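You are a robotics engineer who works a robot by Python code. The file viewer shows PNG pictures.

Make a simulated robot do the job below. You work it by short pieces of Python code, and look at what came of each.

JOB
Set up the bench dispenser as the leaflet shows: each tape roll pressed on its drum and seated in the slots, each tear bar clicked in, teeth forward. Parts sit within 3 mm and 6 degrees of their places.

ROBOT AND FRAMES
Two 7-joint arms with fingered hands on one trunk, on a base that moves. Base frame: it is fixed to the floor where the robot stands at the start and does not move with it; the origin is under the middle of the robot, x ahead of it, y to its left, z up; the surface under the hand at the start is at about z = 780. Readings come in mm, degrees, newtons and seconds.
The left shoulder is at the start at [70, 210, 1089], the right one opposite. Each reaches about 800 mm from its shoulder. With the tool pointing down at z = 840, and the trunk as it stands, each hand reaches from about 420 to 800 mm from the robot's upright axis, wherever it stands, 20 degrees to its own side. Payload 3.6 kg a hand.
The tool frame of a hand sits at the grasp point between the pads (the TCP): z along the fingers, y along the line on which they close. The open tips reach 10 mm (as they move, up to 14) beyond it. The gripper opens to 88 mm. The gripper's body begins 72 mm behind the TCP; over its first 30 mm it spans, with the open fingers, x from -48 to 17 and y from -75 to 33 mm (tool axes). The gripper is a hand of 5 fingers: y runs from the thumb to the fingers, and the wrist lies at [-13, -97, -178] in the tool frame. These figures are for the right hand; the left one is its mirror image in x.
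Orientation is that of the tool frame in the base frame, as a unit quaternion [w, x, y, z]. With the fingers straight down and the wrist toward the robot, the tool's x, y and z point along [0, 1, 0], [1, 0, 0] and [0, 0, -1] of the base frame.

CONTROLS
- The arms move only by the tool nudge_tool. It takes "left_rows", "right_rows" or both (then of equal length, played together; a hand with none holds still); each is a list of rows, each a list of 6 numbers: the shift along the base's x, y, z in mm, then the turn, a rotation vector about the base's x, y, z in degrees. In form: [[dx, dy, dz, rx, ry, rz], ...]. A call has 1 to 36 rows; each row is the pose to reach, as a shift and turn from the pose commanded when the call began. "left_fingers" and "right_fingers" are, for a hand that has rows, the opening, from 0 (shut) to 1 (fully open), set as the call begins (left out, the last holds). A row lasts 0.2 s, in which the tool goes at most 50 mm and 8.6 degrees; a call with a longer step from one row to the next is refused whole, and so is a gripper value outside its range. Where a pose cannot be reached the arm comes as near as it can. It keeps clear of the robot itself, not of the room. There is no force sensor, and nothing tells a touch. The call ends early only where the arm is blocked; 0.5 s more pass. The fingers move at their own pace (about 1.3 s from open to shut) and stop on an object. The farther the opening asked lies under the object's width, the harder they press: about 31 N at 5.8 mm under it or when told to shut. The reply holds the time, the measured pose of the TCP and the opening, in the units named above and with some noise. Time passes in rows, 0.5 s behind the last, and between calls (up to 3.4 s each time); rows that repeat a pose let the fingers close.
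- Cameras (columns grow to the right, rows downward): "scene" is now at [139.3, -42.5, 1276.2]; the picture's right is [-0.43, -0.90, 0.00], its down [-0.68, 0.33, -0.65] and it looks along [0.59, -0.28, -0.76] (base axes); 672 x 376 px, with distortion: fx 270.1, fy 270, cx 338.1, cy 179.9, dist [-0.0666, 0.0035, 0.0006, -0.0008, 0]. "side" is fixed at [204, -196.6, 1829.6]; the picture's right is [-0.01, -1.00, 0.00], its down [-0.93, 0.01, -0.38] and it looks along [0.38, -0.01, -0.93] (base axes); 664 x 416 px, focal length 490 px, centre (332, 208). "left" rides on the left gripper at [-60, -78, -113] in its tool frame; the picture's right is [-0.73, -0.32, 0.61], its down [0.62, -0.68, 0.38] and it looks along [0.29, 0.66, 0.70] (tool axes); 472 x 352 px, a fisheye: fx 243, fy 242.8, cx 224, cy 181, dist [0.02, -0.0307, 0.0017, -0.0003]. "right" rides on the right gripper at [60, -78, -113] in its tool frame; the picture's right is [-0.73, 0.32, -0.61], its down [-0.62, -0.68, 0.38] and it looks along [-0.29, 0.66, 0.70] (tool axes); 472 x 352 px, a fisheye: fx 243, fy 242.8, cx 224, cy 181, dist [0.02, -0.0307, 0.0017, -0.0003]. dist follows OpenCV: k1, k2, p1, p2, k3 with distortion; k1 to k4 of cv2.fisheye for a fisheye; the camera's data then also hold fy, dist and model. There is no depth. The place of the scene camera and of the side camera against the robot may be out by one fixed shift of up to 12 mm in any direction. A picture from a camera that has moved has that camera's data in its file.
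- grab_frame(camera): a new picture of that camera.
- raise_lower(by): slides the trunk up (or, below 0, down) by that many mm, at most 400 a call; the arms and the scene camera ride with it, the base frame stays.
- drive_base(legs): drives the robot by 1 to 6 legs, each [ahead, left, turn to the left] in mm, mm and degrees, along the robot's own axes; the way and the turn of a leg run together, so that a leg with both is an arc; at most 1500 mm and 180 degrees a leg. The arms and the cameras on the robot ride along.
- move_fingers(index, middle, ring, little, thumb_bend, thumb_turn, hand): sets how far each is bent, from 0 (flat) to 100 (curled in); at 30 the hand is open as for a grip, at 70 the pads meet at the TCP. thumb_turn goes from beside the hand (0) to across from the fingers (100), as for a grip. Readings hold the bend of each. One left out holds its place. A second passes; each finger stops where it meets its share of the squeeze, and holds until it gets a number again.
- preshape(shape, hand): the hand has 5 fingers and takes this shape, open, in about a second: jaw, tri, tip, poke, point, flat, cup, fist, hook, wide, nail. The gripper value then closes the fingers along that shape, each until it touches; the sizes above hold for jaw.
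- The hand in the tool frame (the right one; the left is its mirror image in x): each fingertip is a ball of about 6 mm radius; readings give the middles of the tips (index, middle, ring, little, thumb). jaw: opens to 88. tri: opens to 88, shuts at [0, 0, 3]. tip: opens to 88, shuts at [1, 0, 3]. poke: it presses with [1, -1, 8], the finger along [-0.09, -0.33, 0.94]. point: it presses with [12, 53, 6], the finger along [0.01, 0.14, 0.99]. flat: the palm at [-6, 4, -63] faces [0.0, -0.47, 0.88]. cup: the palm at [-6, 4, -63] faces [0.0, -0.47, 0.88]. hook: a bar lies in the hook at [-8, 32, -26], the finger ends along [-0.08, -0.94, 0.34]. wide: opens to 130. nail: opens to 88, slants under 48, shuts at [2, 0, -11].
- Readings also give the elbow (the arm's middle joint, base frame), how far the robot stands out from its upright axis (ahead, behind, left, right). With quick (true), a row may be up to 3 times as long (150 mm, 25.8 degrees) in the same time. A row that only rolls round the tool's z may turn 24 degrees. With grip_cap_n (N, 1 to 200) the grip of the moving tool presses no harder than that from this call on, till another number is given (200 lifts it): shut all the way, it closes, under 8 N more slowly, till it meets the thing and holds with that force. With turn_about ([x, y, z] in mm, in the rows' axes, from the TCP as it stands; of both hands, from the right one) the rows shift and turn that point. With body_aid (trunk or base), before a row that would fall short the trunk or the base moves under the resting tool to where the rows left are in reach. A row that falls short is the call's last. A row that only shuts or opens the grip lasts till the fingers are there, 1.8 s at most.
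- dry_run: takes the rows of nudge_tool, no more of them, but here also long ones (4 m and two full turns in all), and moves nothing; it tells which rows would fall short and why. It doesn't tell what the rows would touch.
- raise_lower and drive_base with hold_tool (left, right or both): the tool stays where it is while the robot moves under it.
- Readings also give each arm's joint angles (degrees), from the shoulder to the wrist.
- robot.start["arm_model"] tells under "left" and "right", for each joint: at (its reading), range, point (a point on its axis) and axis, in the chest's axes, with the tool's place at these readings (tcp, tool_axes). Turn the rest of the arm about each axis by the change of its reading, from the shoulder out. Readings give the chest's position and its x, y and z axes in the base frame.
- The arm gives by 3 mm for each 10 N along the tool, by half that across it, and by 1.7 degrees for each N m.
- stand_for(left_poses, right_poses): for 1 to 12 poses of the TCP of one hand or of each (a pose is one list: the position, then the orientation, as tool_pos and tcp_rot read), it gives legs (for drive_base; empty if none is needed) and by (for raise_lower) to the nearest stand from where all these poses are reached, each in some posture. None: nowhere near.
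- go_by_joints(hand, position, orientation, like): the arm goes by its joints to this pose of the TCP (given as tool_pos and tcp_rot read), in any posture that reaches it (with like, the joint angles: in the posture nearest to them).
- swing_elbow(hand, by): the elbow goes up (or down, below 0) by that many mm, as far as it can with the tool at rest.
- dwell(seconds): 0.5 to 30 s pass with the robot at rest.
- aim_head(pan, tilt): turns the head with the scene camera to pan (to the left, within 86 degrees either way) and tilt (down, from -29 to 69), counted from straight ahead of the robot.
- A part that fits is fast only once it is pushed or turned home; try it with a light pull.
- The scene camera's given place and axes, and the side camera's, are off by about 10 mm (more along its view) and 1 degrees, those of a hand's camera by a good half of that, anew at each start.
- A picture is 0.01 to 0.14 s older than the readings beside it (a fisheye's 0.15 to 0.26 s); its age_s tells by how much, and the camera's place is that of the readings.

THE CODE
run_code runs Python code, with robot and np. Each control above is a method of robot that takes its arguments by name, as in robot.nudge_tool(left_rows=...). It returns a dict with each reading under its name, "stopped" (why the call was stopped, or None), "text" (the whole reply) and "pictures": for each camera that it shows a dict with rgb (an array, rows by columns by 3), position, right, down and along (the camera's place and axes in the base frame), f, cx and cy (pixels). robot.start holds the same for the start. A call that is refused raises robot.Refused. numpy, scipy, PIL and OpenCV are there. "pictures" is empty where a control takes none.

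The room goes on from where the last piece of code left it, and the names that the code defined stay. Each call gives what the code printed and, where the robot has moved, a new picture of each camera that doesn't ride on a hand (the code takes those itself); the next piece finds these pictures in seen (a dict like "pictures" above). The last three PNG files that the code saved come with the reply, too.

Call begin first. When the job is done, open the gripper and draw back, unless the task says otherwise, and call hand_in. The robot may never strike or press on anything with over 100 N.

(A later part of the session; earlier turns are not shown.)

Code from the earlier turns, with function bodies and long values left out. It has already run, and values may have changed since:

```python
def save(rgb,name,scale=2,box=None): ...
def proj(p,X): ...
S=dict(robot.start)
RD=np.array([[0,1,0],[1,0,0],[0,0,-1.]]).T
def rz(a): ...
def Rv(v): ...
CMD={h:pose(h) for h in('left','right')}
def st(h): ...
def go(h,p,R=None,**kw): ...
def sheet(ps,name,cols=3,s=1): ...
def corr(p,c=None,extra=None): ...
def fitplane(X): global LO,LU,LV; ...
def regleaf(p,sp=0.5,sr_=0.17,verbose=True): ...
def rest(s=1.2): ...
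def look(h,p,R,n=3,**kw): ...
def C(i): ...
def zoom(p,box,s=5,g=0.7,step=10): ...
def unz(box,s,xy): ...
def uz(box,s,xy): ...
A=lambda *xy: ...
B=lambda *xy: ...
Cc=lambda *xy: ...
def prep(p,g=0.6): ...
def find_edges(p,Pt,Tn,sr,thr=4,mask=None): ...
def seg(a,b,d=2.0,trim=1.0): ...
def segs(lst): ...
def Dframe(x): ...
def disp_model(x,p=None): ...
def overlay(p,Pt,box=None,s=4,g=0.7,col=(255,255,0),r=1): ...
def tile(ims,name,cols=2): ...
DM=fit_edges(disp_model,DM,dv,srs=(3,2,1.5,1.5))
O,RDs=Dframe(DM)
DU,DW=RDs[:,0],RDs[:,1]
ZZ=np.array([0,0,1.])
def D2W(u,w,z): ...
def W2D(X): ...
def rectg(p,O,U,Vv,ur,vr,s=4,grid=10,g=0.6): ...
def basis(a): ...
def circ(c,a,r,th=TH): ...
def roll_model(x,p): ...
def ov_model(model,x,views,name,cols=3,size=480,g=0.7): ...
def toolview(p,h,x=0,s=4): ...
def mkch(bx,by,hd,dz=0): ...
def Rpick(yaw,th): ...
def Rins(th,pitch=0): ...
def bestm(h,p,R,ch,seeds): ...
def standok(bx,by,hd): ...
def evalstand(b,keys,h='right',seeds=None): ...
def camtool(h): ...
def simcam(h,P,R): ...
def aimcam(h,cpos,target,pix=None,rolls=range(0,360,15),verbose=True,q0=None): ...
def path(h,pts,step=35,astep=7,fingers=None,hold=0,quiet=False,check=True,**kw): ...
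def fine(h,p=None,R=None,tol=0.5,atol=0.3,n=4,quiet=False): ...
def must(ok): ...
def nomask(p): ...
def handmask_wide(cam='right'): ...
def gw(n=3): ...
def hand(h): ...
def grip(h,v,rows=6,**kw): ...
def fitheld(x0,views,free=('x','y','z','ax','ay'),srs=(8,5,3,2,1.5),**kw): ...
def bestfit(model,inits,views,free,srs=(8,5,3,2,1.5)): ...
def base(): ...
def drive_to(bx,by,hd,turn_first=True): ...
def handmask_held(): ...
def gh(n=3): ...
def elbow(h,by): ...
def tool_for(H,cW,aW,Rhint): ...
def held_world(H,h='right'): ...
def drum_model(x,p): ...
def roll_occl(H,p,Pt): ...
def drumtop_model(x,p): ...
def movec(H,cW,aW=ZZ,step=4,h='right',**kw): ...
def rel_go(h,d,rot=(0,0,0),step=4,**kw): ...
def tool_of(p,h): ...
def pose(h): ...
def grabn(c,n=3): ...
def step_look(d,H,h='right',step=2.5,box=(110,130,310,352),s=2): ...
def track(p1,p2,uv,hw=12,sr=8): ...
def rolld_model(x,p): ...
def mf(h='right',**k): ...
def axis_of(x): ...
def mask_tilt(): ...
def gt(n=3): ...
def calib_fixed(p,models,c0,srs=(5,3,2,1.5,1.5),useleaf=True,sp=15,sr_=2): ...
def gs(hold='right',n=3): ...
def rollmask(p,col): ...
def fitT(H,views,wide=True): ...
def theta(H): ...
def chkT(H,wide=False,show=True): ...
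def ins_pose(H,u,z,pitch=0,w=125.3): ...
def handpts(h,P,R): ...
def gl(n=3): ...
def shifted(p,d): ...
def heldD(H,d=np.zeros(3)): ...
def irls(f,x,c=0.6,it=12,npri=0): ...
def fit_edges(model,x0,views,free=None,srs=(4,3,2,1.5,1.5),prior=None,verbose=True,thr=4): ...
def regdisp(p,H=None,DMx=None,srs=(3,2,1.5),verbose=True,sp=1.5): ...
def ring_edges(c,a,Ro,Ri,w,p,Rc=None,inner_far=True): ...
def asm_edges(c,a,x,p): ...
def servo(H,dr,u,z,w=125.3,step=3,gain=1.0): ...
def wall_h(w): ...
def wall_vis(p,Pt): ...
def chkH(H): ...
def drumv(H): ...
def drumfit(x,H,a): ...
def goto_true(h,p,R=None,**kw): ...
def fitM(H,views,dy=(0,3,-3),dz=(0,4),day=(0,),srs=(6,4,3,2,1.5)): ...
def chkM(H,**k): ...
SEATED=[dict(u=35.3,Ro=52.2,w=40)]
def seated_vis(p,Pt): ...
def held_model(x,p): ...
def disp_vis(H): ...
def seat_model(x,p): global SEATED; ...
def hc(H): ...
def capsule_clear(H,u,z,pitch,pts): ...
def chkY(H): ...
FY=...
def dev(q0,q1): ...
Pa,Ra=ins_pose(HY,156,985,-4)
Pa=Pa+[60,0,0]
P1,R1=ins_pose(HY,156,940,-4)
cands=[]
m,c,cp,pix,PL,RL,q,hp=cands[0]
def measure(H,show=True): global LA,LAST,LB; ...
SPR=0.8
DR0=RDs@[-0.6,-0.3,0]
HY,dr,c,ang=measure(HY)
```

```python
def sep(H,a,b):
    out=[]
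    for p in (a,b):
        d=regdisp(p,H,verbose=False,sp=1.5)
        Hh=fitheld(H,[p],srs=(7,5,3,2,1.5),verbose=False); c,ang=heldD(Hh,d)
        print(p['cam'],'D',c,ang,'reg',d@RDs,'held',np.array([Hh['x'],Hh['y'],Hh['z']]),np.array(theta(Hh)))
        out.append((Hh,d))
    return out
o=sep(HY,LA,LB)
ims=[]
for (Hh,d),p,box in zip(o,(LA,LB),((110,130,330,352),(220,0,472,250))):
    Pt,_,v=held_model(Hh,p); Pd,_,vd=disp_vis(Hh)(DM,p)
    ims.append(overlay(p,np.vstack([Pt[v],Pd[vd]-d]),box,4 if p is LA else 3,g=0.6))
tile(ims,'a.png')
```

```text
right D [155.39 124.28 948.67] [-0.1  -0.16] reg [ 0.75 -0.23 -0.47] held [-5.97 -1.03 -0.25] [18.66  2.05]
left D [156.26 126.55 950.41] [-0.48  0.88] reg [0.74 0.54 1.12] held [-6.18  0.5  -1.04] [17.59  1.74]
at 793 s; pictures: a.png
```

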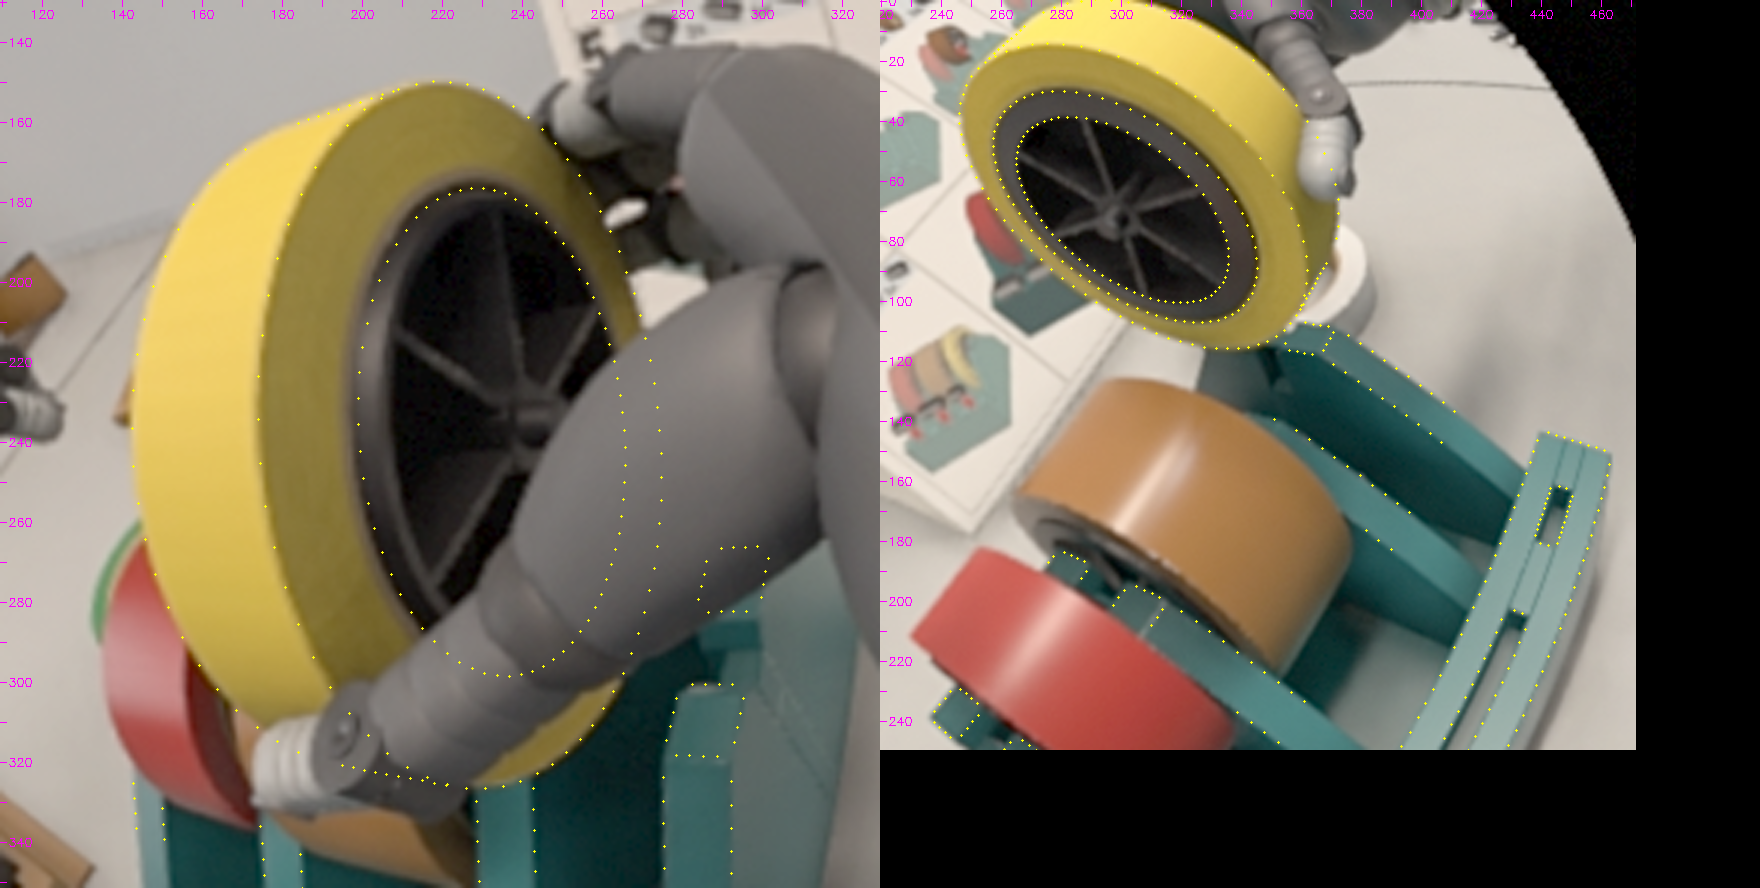

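```python
HA,HB=o[0][0],o[1][0]
def meas2():
    global HA,HB,LAST,LA,LB,CC,ANG
    a=gh(); b=gl(); LA,LB=a,b
    da=regdisp(a,HA,verbose=False,sp=0.8); db=regdisp(b,HB,verbose=False,sp=1.5)
    HA=fitheld(HA,[a],srs=(5,3,2,1.5),verbose=False); HB=fitheld(HB,[b],srs=(5,3,2,1.5),verbose=False)
    ca,aa=heldD(HA,da); cb,ab=heldD(HB,db); CC=(ca+cb)/2; ANG=(aa+ab)/2
    print('D',CC,ANG,'| R',ca,aa,'L',cb,ab,'| held',np.array([HA['x'],HA['y'],HA['z']]),np.array(theta(HA)),'err',(pose('right')[0]-CMD['right'][0])@RDs,'gap',S['right_finger_gap'])
    LAST=[]
    for Hh,d,p,box,s in ((HA,da,a,(110,130,330,352),3),(HB,db,b,(250,20,450,220),4)):
        Pt,_,v=held_model(Hh,p); Pd,_,vd=disp_vis(Hh)(DM,p); LAST.append(overlay(p,np.vstack([Pt[v],Pd[vd]-d]),box,s,g=0.6))
def srv(u,w,z,step=3,ga=0.8,g=1.0):
    d=np.array([u,w,z])-CC; d[:2]*=g; dW=RDs@d
    c,a_=held_world(HA)
    am=DU+DW*np.radians(ANG[0])+ZZ*np.radians(ANG[1]); am/=np.linalg.norm(am)
    rot=np.degrees(np.cross(am,DU))*ga; Q=Rv(rot)
    P,R=pose('right'); P2=c+dW+Q@(P-c)
    must(go('right',CMD['right'][0]+P2-P,Q@CMD['right'][1],step=step,astep=1.5,quiet=True)); rest(1.2); meas2()
meas2(); srv(154.2,125.4,934); srv(154.2,125.4,921); tile(LAST,'a.png')
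```

```text
D [155.82 125.5  949.58] [-0.28  0.38] | R [155.38 124.42 948.78] [-0.1  -0.15] L [156.27 126.58 950.39] [-0.47  0.91] | held [-5.96 -1.01 -0.24] [18.65  2.05] err [-1.46 -0.01 -0.37] gap 107.0
D [154.23 125.61 934.5 ] [-0.21  0.59] | R [153.59 124.98 933.65] [-0.13 -0.02] L [154.88 126.24 935.35] [-0.29  1.2 ] | held [-5.94 -1.06 -0.35] [18.54  2.01] err [-1.12  0.88 -1.02] gap 106.7
D [154.52 125.33 921.46] [0.17 0.18] | R [154.27 125.31 921.  ] [ 0.22 -0.56] L [154.77 125.36 921.93] [0.12 0.91] | held [-5.97 -1.1  -0.3 ] [18.54  1.85] err [-0.96  1.32  0.56] gap 106.7
at 798 s; pictures: scene, side, a.png
```

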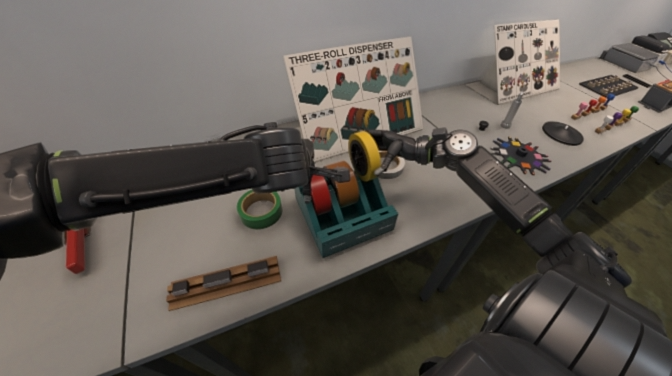

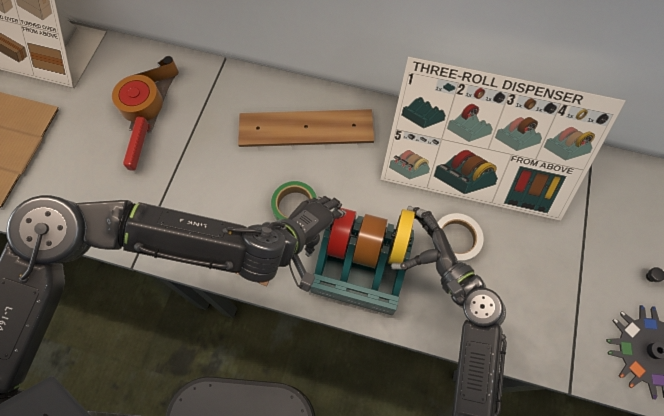

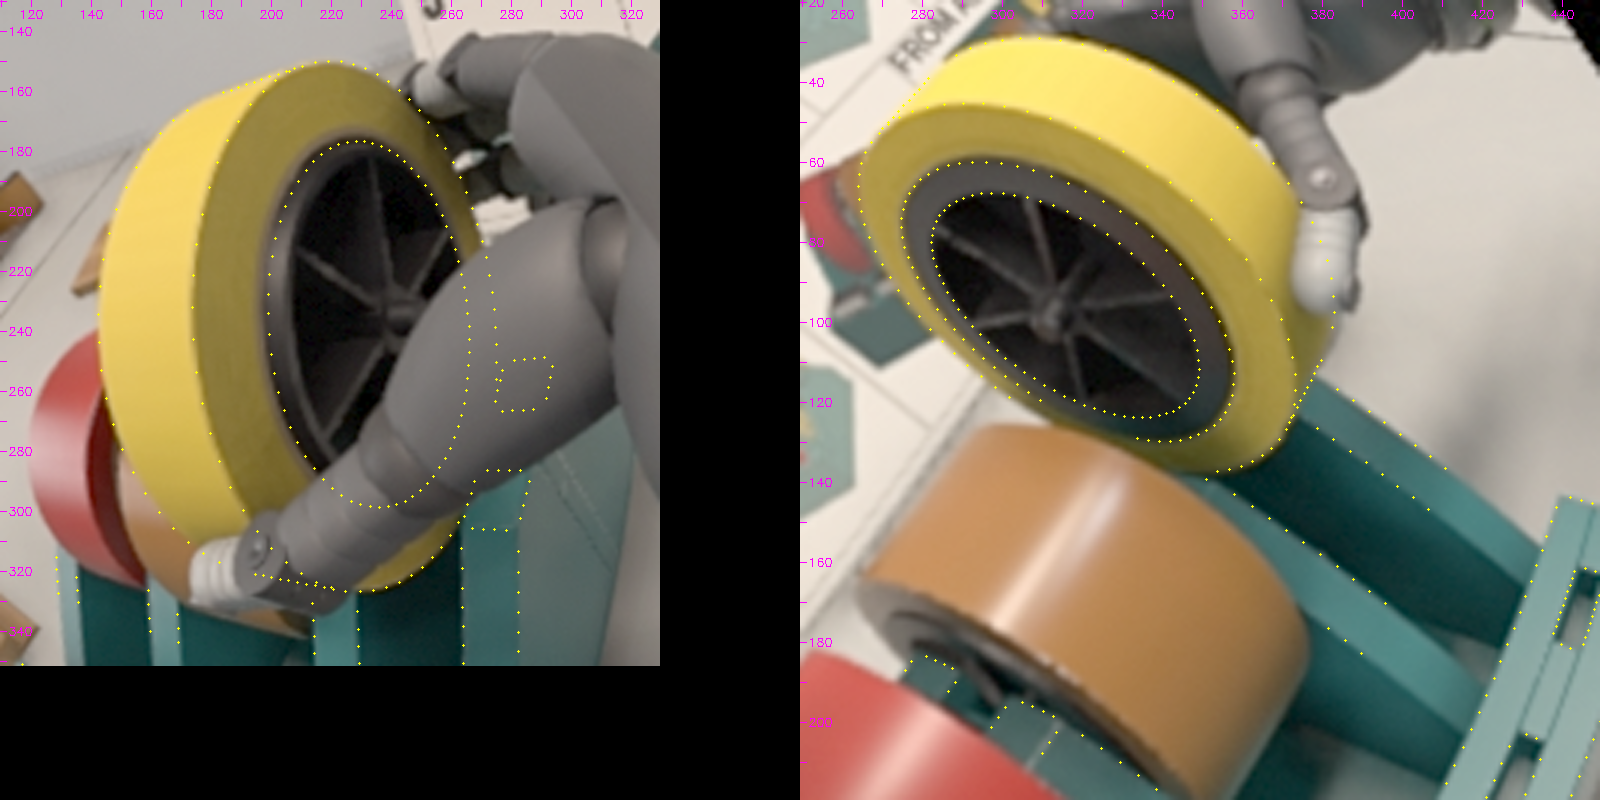

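```python
srv(154.2,125.4,912,step=2); srv(153.2,125.4,910.5,step=2); srv(153.3,125.4,904,step=1.5); tile(LAST,'a.png')
```

```text
D [154.23 125.68 911.83] [ 0.17 -0.19] | R [154.12 125.74 911.15] [ 0.24 -1.04] L [154.34 125.61 912.51] [0.11 0.65] | held [-6.03 -0.95 -0.33] [18.4   1.85] err [ 0.3   1.77 -0.42] gap 106.7
D [152.98 124.63 911.49] [-0.33  0.25] | R [153.01 124.65 910.96] [-0.14 -0.56] L [152.95 124.62 912.02] [-0.52  1.05] | held [-5.98 -0.92 -0.32] [18.45  2.  ] err [0.79 0.41 0.34] gap 106.7
D [153.64 124.79 903.54] [-0.05 -0.52] | R [153.85 124.8  902.61] [ 0.04 -1.5 ] L [153.42 124.78 904.47] [-0.14  0.46] | held [-5.97 -0.95 -0.31] [18.73  1.66] err [ 1.   -0.01  0.33] gap 106.7
at 805 s; pictures: scene, side, a.png
```

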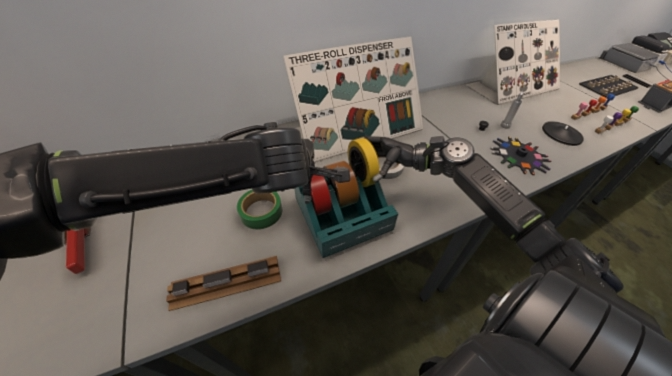

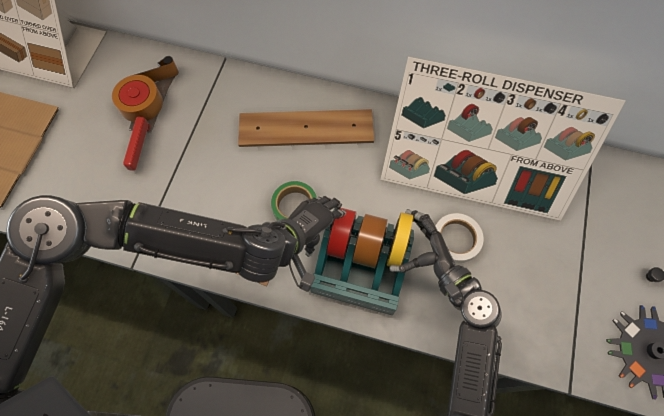

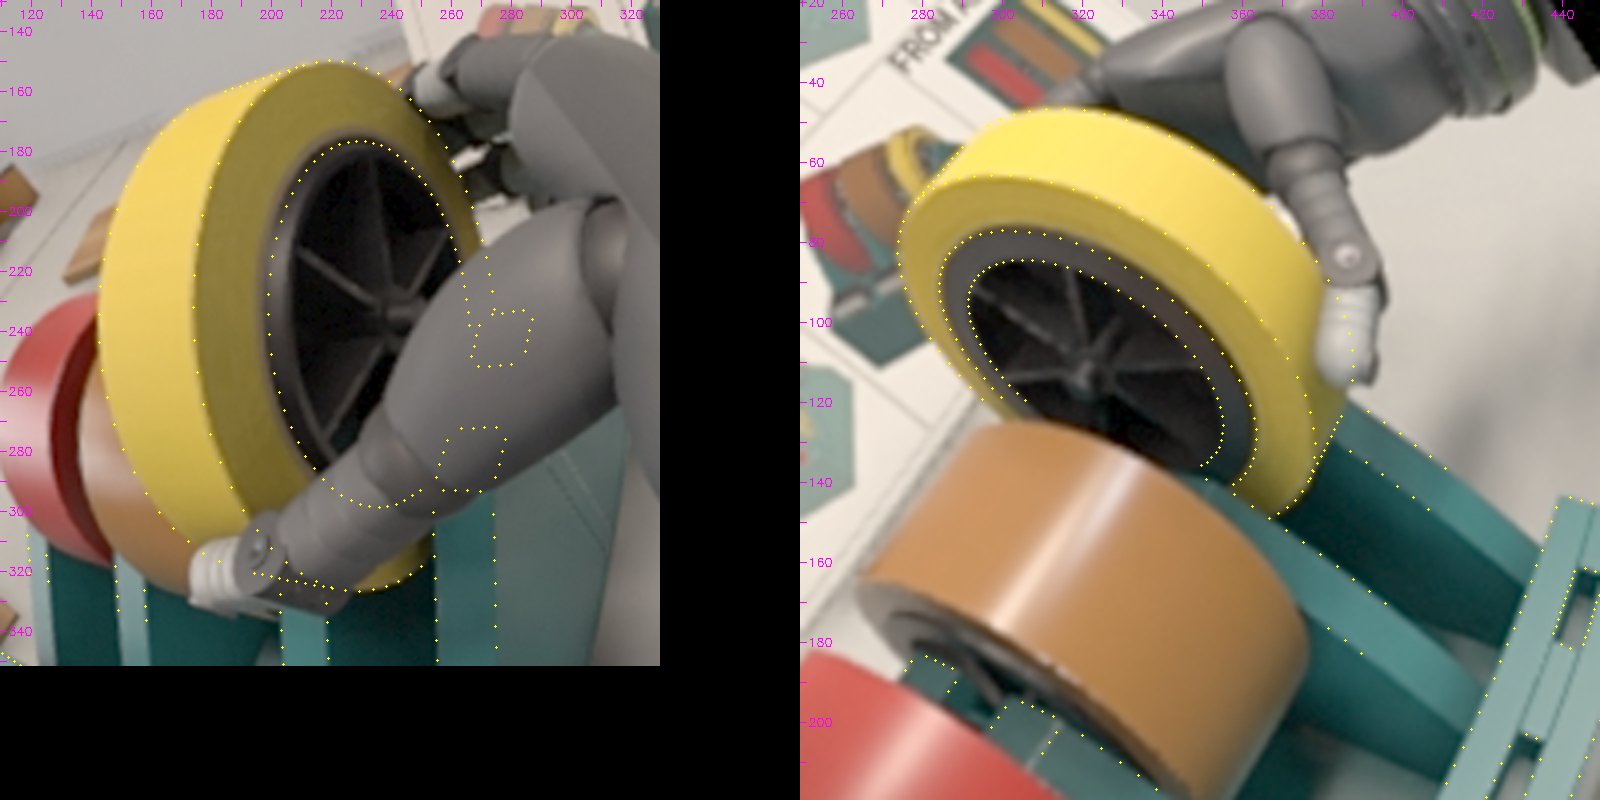

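```python
for z in (893,881,873,866):
    srv(153.6,125.4,z,step=2.5,ga=0.6,g=0.8)
    if CC[2]>z+3.5: print('held up'); break
print(capsule_clear(HA,153.6,858,-4,FY))
tile(LAST,'a.png')
```

```text
D [152.47 124.92 893.04] [-0.09  0.69] | R [152.66 124.57 891.93] [ 0.19 -0.21] L [152.29 125.27 894.15] [-0.37  1.59] | held [-5.94 -0.89 -0.31] [18.02  1.82] err [-0.45 -0.69 -0.4 ] gap 106.7
D [153.64 125.85 881.73] [-0.05  0.05] | R [153.58 126.38 880.62] [ 0.29 -1.17] L [153.71 125.32 882.84] [-0.39  1.27] | held [-5.86 -0.8   0.25] [18.4   1.88] err [-0.16  0.11  0.5 ] gap 106.7
D [153.76 126.01 872.83] [-0.3   0.15] | R [153.42 126.72 871.6 ] [-0.08 -1.34] L [154.11 125.3  874.06] [-0.51  1.63] | held [-5.92 -0.59  0.72] [18.55  1.41] err [-0.35 -0.61  1.04] gap 106.6
D [153.43 125.62 865.3 ] [-0.22 -0.28] | R [152.79 126.17 864.59] [-0.02 -1.75] L [154.06 125.06 866.02] [-0.43  1.19] | held [-5.85 -0.54  1.18] [19.01  1.47] err [0.69 1.09 0.99] gap 106.6
{'thumb': 5.3, 'index': 17.9, 'middle': 13.2, 'ring': 5.5, 'little': -0.9, 'wrist z': 902}
at 816 s; pictures: scene, side, a.png
```

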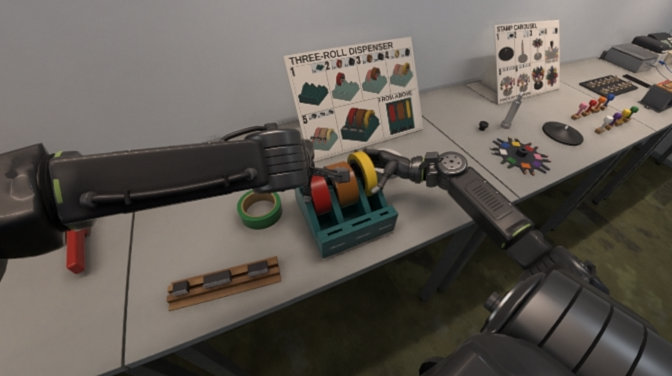

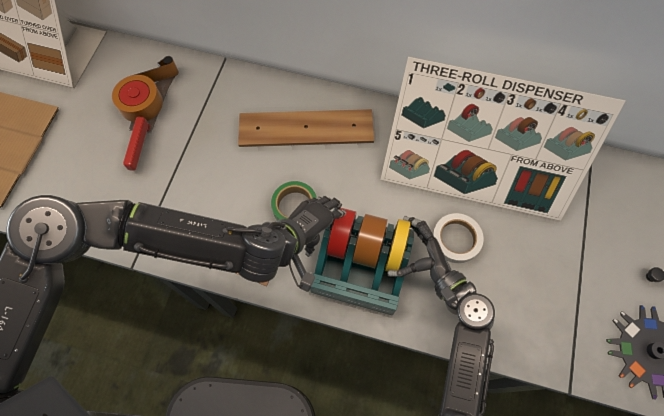

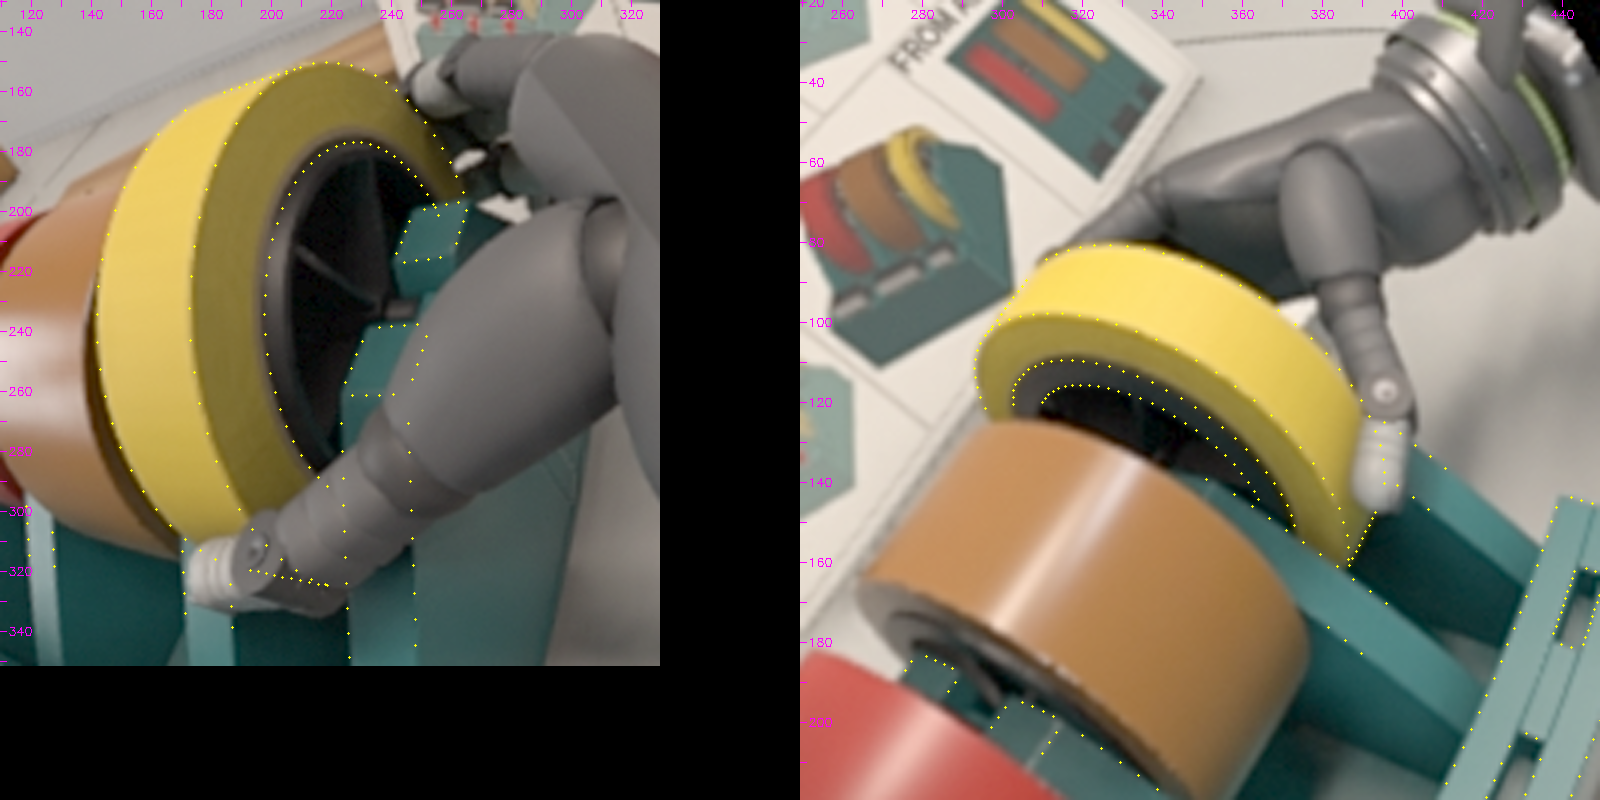

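```python
srv(153.6,125.4,860,step=2,ga=0.3,g=0.7)
srv(153.6,125.4,856.5,step=1.5,ga=0.0,g=0.7); hand('right')
grip('right',0.96,7,grip_cap_n=200); rest(1.5); st('right')
a=gw(); b=gl(); tile([zoom(b,(250,20,450,220),4,g=0.6),zoom(a,(110,130,330,352),3,g=0.6)],'a.png')
```

```text
D [153.61 125.94 859.51] [-0.25 -0.14] | R [152.2  126.61 858.72] [ 0.22 -1.98] L [155.01 125.28 860.29] [-0.73  1.69] | held [-5.97 -0.19  2.04] [19.22  1.75] err [ 0.32  0.83 -0.44] gap 106.7
D [152.26 126.05 857.  ] [ 0.21 -0.55] | R [149.43 127.04 856.17] [ 1.4  -2.68] L [155.1  125.06 857.83] [-0.98  1.58] | held [-5.39  0.65  4.95] [20.16  2.92] err [-0.3   0.16  1.22] gap 106.9
right gap 106.9 bend [26.0, 24.0, 25.0, 22.0, 0.0, 100.0] tips [[5.0, 58.1, -3.7], [-9.3, 58.6, -1.8], [-22.7, 55.7, -3.7], [-36.7, 52.5, -18.9], [0.8, -58.8, -3.8]]
right gap 125.0 bend [16.0, 17.0, 14.0, 0.0, 0.0, 100.0] tips [[5.1, 67.6, -10.0], [-9.6, 69.2, -9.0], [-22.6, 69.1, -13.3], [-38.0, 64.0, -29.9], [0.1, -69.0, -10.2]]
right pos [ 506.01 -333.29  862.14] err [0.53 0.85 0.76] rerr [ 0.39  0.1  -0.26] gap 125.0 J [-10.  50.  15.  88. 125. -51.  -4.] t 824.5
at 825 s; pictures: scene, side, a.png
```

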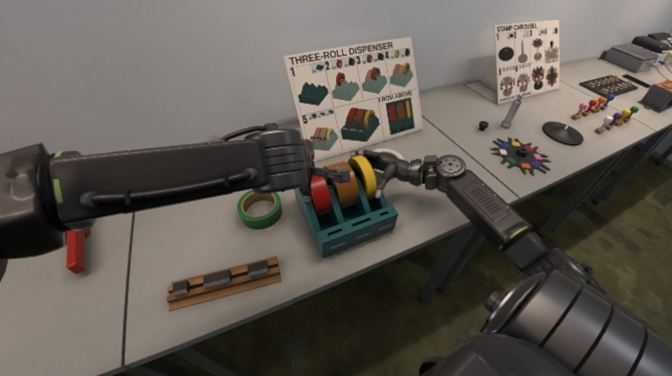

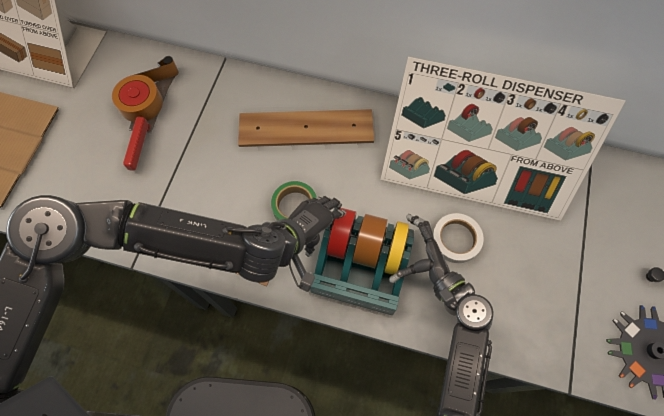

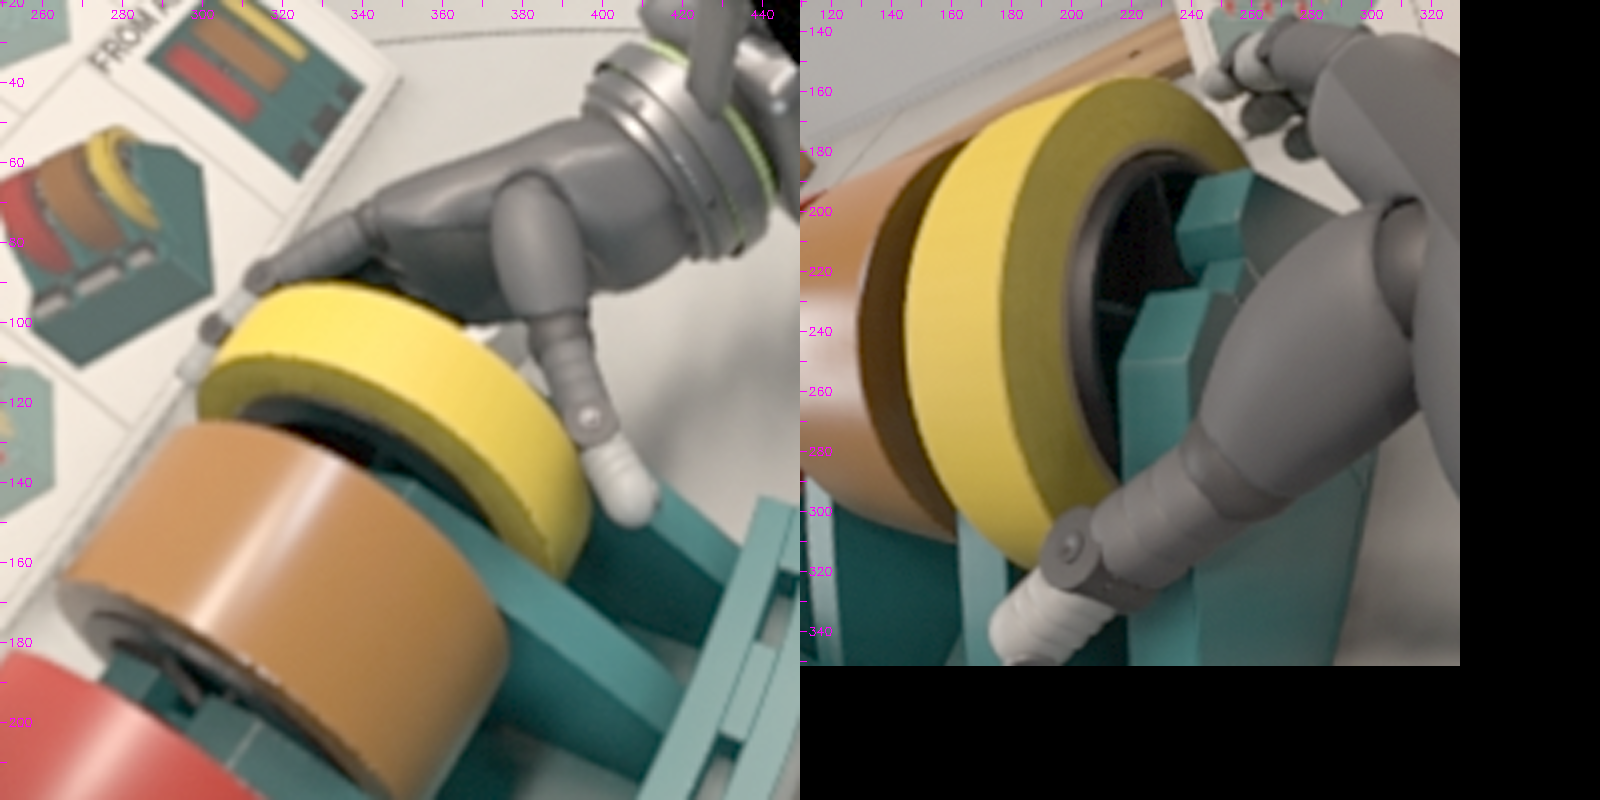

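```python
R=CMD['right'][1]
must(rel_go('right',-R[:,2]*25+[0,0,8],step=5,quiet=True)); must(rel_go('right',-R[:,2]*25+[0,0,50],step=12,quiet=True)); rest(1.5); st('right')
a=gw(); b=gl(); 
SEATED.append(dict(u=153.6,Ro=55.3,w=28))
ims=[]; vs=[]
for p in (a,b):
    d=regdisp(p,None); vs.append(shifted(p,d))
ys=dict(u=153.6,v=125.3,z=853,tilt=0,yaw=0,Ro=55.3,Ri=38.2,w=23.6,drum=True,Rf=42.1,Rd=33.9)
for p in vs: fit_edges(seat_model,ys,[p],free=['u','v','z'])
ys=fit_edges(seat_model,ys,vs,free=['u','v','z','tilt','yaw'])
for p in vs:
    Pt,_,v=seat_model(ys,p); ims.append(overlay(p,Pt[v],None,None,g=0.6))
tile(ims,'a.png')
```

```text
right pos [ 489.53 -379.58  935.12] err [-0.54 -0.26  0.87] rerr [ 0.24  0.07 -0.25] gap 125.0 J [-13.  57.  25.  88. 130. -56.   2.] t 829.7
  reg right [ 0.49  0.29 -0.01] n 31 med 0.22
  reg left [0.75 0.54 1.19] n 271 med 0.36
{'u': 150.79, 'v': 125.77, 'z': 851.28} n [63] med 0.302 sd [0.4  0.29 0.32]
{'u': 152.41, 'v': 124.97, 'z': 853.86} n [118] med 0.314 sd [0.19 0.18 0.21]
{'u': 153.41, 'v': 125.17, 'z': 853.13, 'tilt': 0.42, 'yaw': -0.52} n [61, 112] med 0.338 sd [0.17 0.07 0.05 0.2  0.14]
at 830 s; pictures: scene, side, a.png
```

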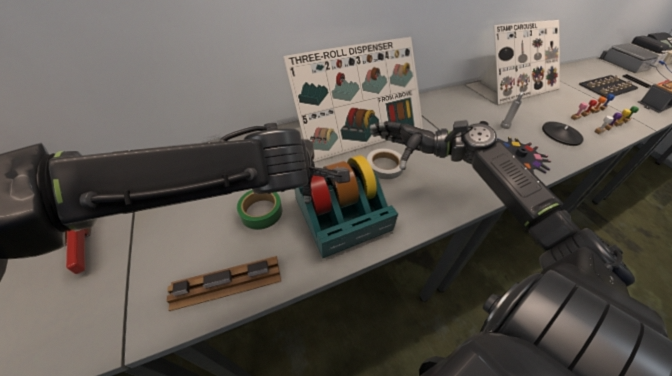

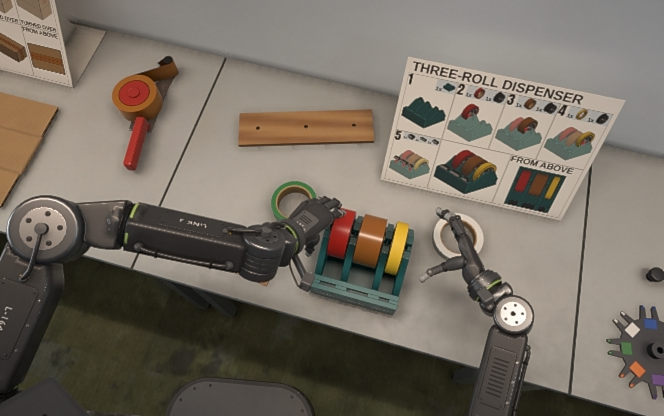

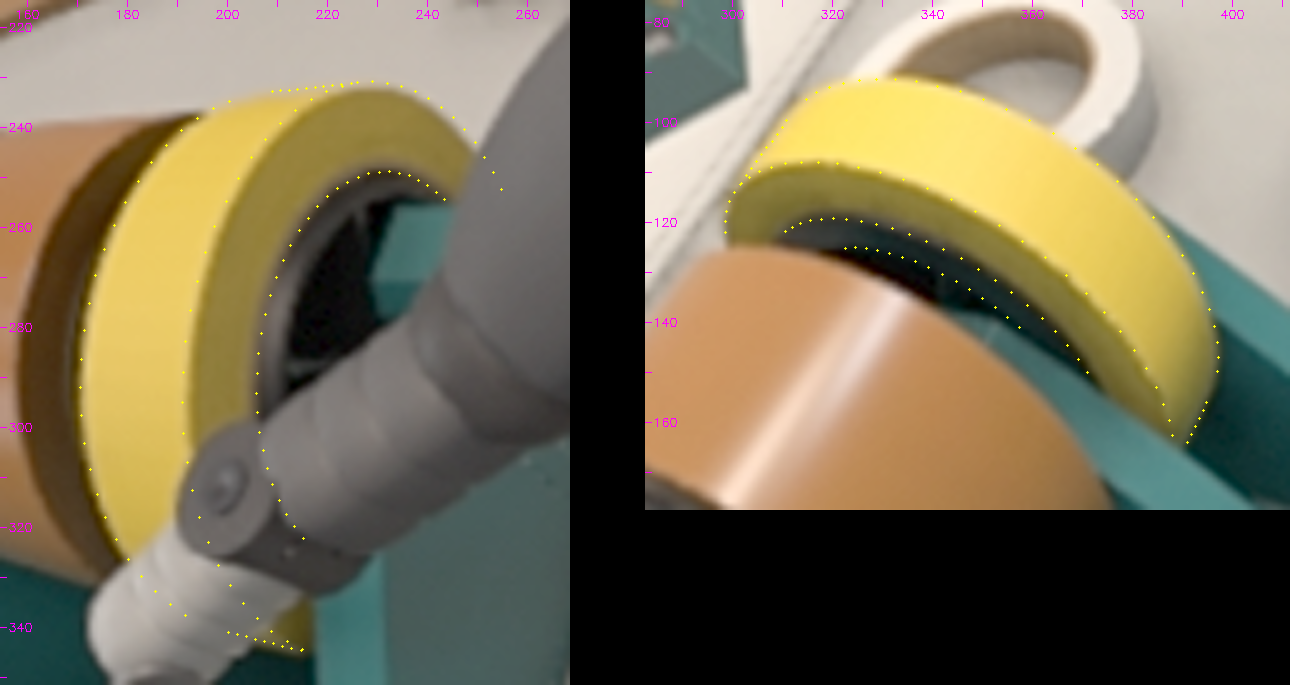

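```python
SEATED[-1]['u']=153.4
must(rel_go('right',[-10,-30,70],step=20,quiet=True))
must(rel_go('left',[0,60,50],step=20,quiet=True))
RB=rz(-22)@RD
BP=[]
for P in ([560,60,930],[540,0,900],[570,110,880]):
    p=look('left',np.array(P,float),RB)
    if p is not None: BP.append(corr(p))
sheet(BP,'a.png',cols=2,s=2)
```

```text
left pos [559.92  59.28 929.57] err [-0.08 -0.72 -0.43] rerr [-0.07 -0.08 -0.01] gap 87.5 J [ 100.   30. -102.  115.   59.  -68.   77.] t 836.1
left pos [537.88   0.16 898.86] err [-2.12  0.16 -1.14] rerr [-0.01 -0.06 -0.03] gap 87.5 J [ 100.   18. -106.  110.   56.  -68.   87.] t 838.6
left pos [568.11 109.9  880.24] err [-1.89 -0.1   0.24] rerr [-0.01 -0.05  0.06] gap 87.5 J [ 100.   37. -112.  117.   52.  -59.   78.] t 841.6
at 842 s; pictures: scene, side, a.png
```

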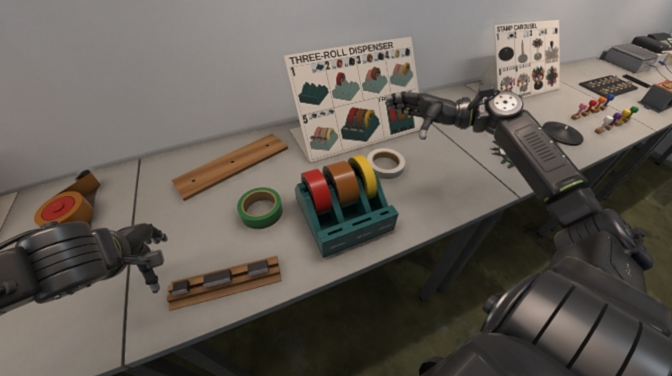

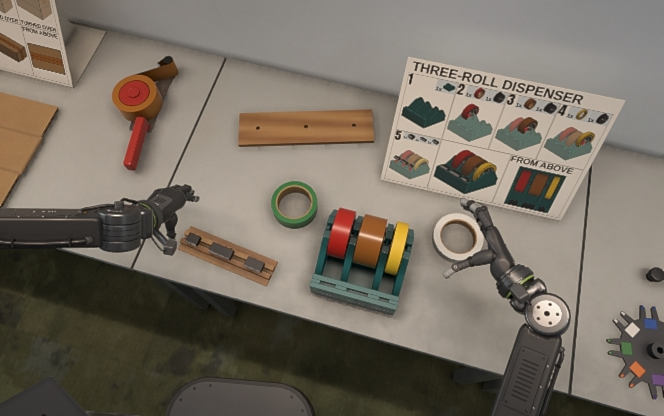

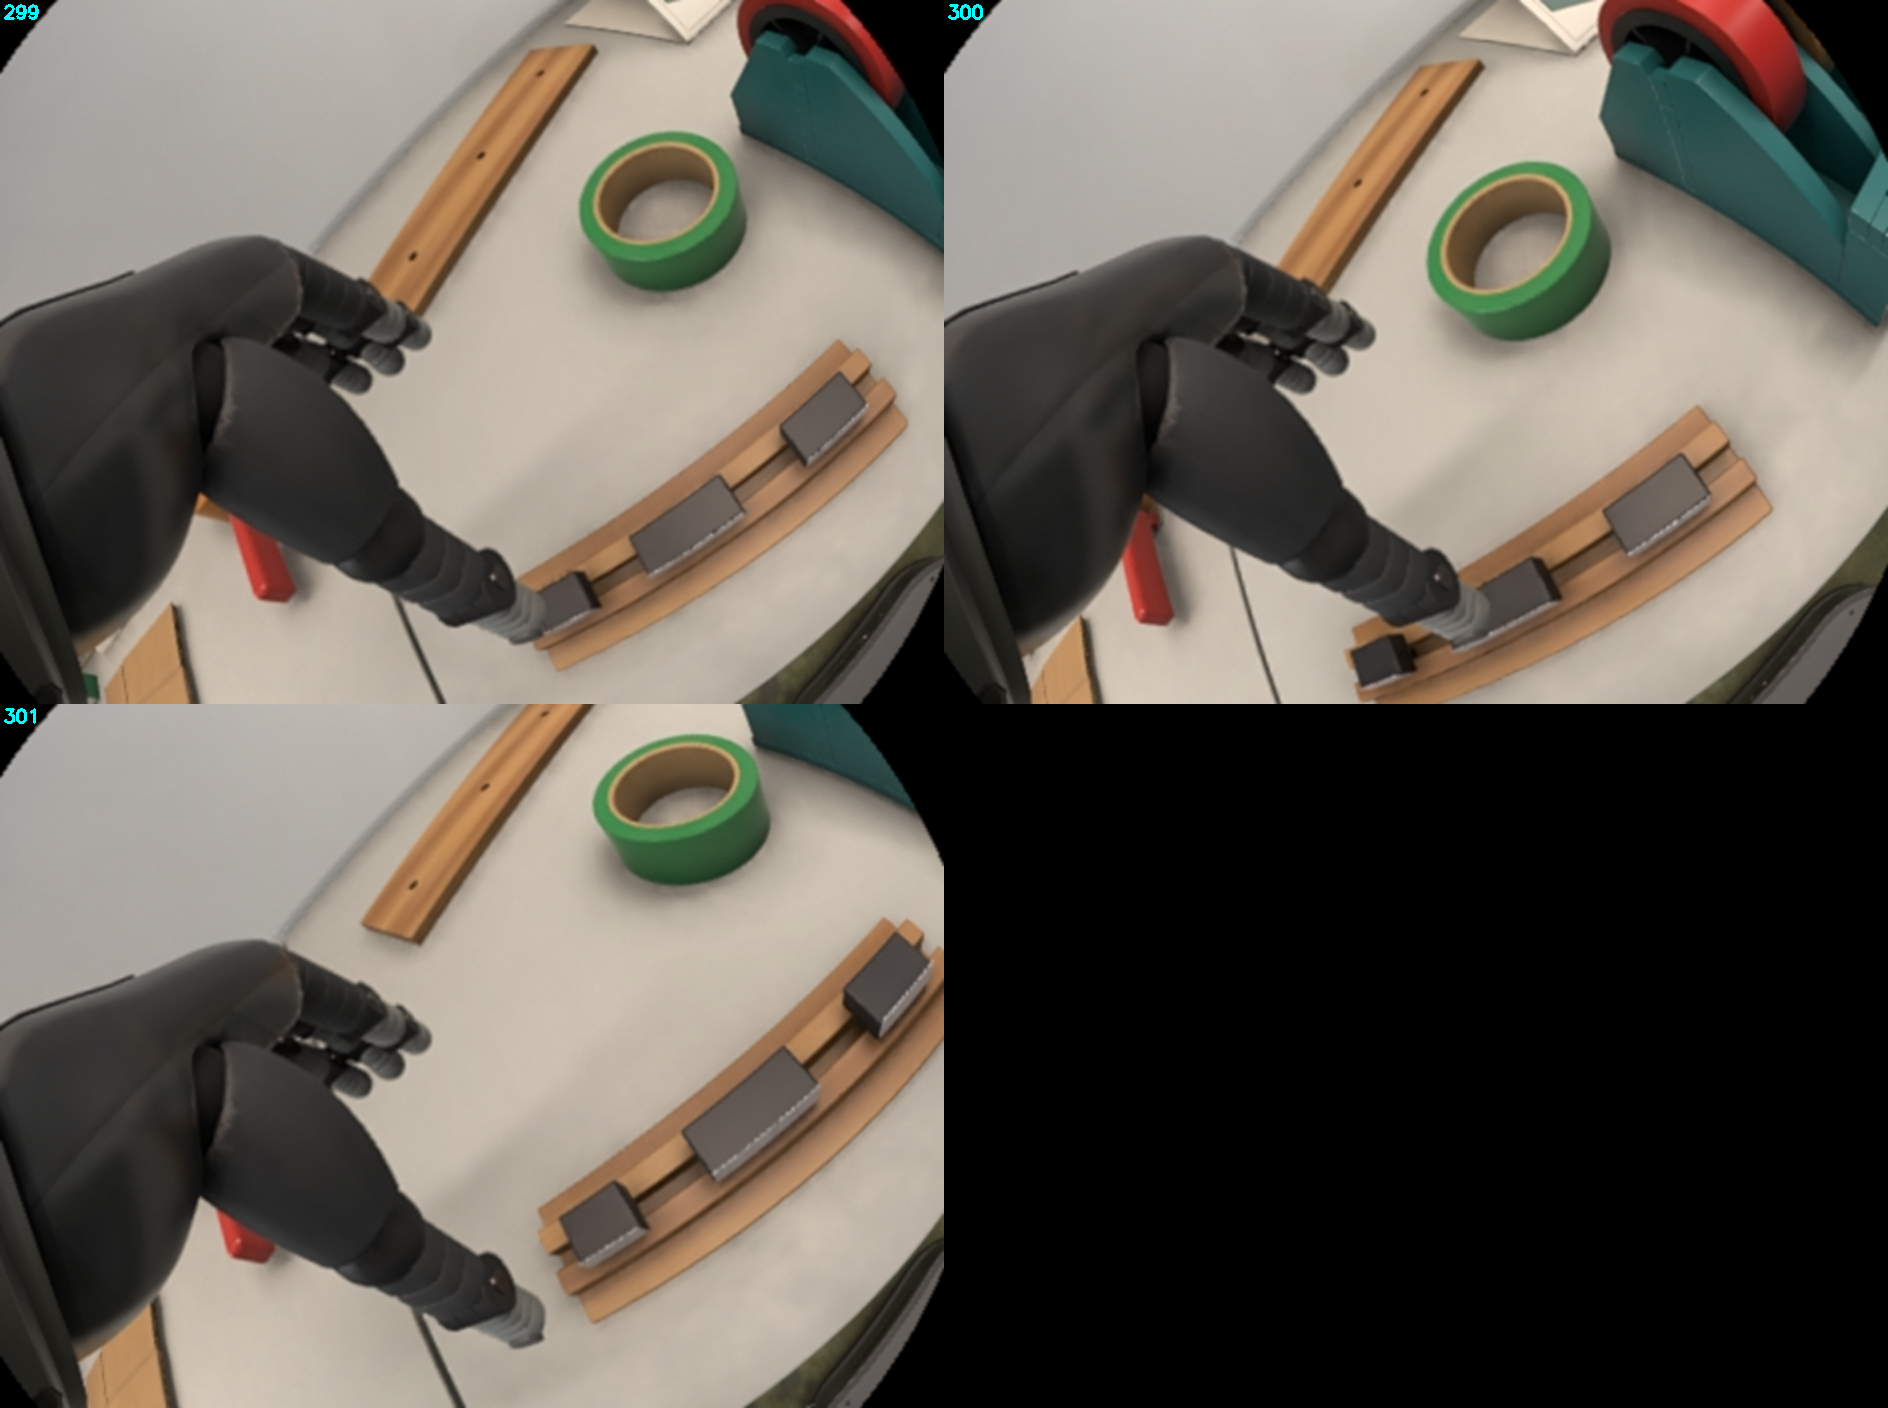

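```python
for P,R in (([590,215,850],rz(-50)@RD),([470,90,860],rz(-15)@RD),([450,10,870],rz(-22)@RD)):
    p=look('left',np.array(P,float),R)
    if p is not None: BP.append(corr(p))
sheet(BP[3:],'a.png',cols=2,s=2)
a=gw(); save(a['rgb'],'b.png',2)
```

```text
left pos [590.07 214.66 850.58] err [ 0.07 -0.34  0.58] rerr [ 0.07 -0.02 -0.18] gap 87.5 J [ 102.   54. -122.  109.   80.  -30.   15.] t 844.6
left pos [467.75  89.96 863.71] err [-2.25 -0.04  3.71] rerr [ 0.07 -0.25  0.02] gap 87.5 J [  96.   30. -114.  133.   42.  -78.  105.] t 847.7
left pos [448.67   8.65 871.13] err [-1.33 -1.35  1.13] rerr [ 0.18 -0.17  0.23] gap 87.5 J [ 104.   12. -117.  126.   49.  -71.  111.] t 850.3
at 850 s; pictures: scene, side, a.png, b.png
```

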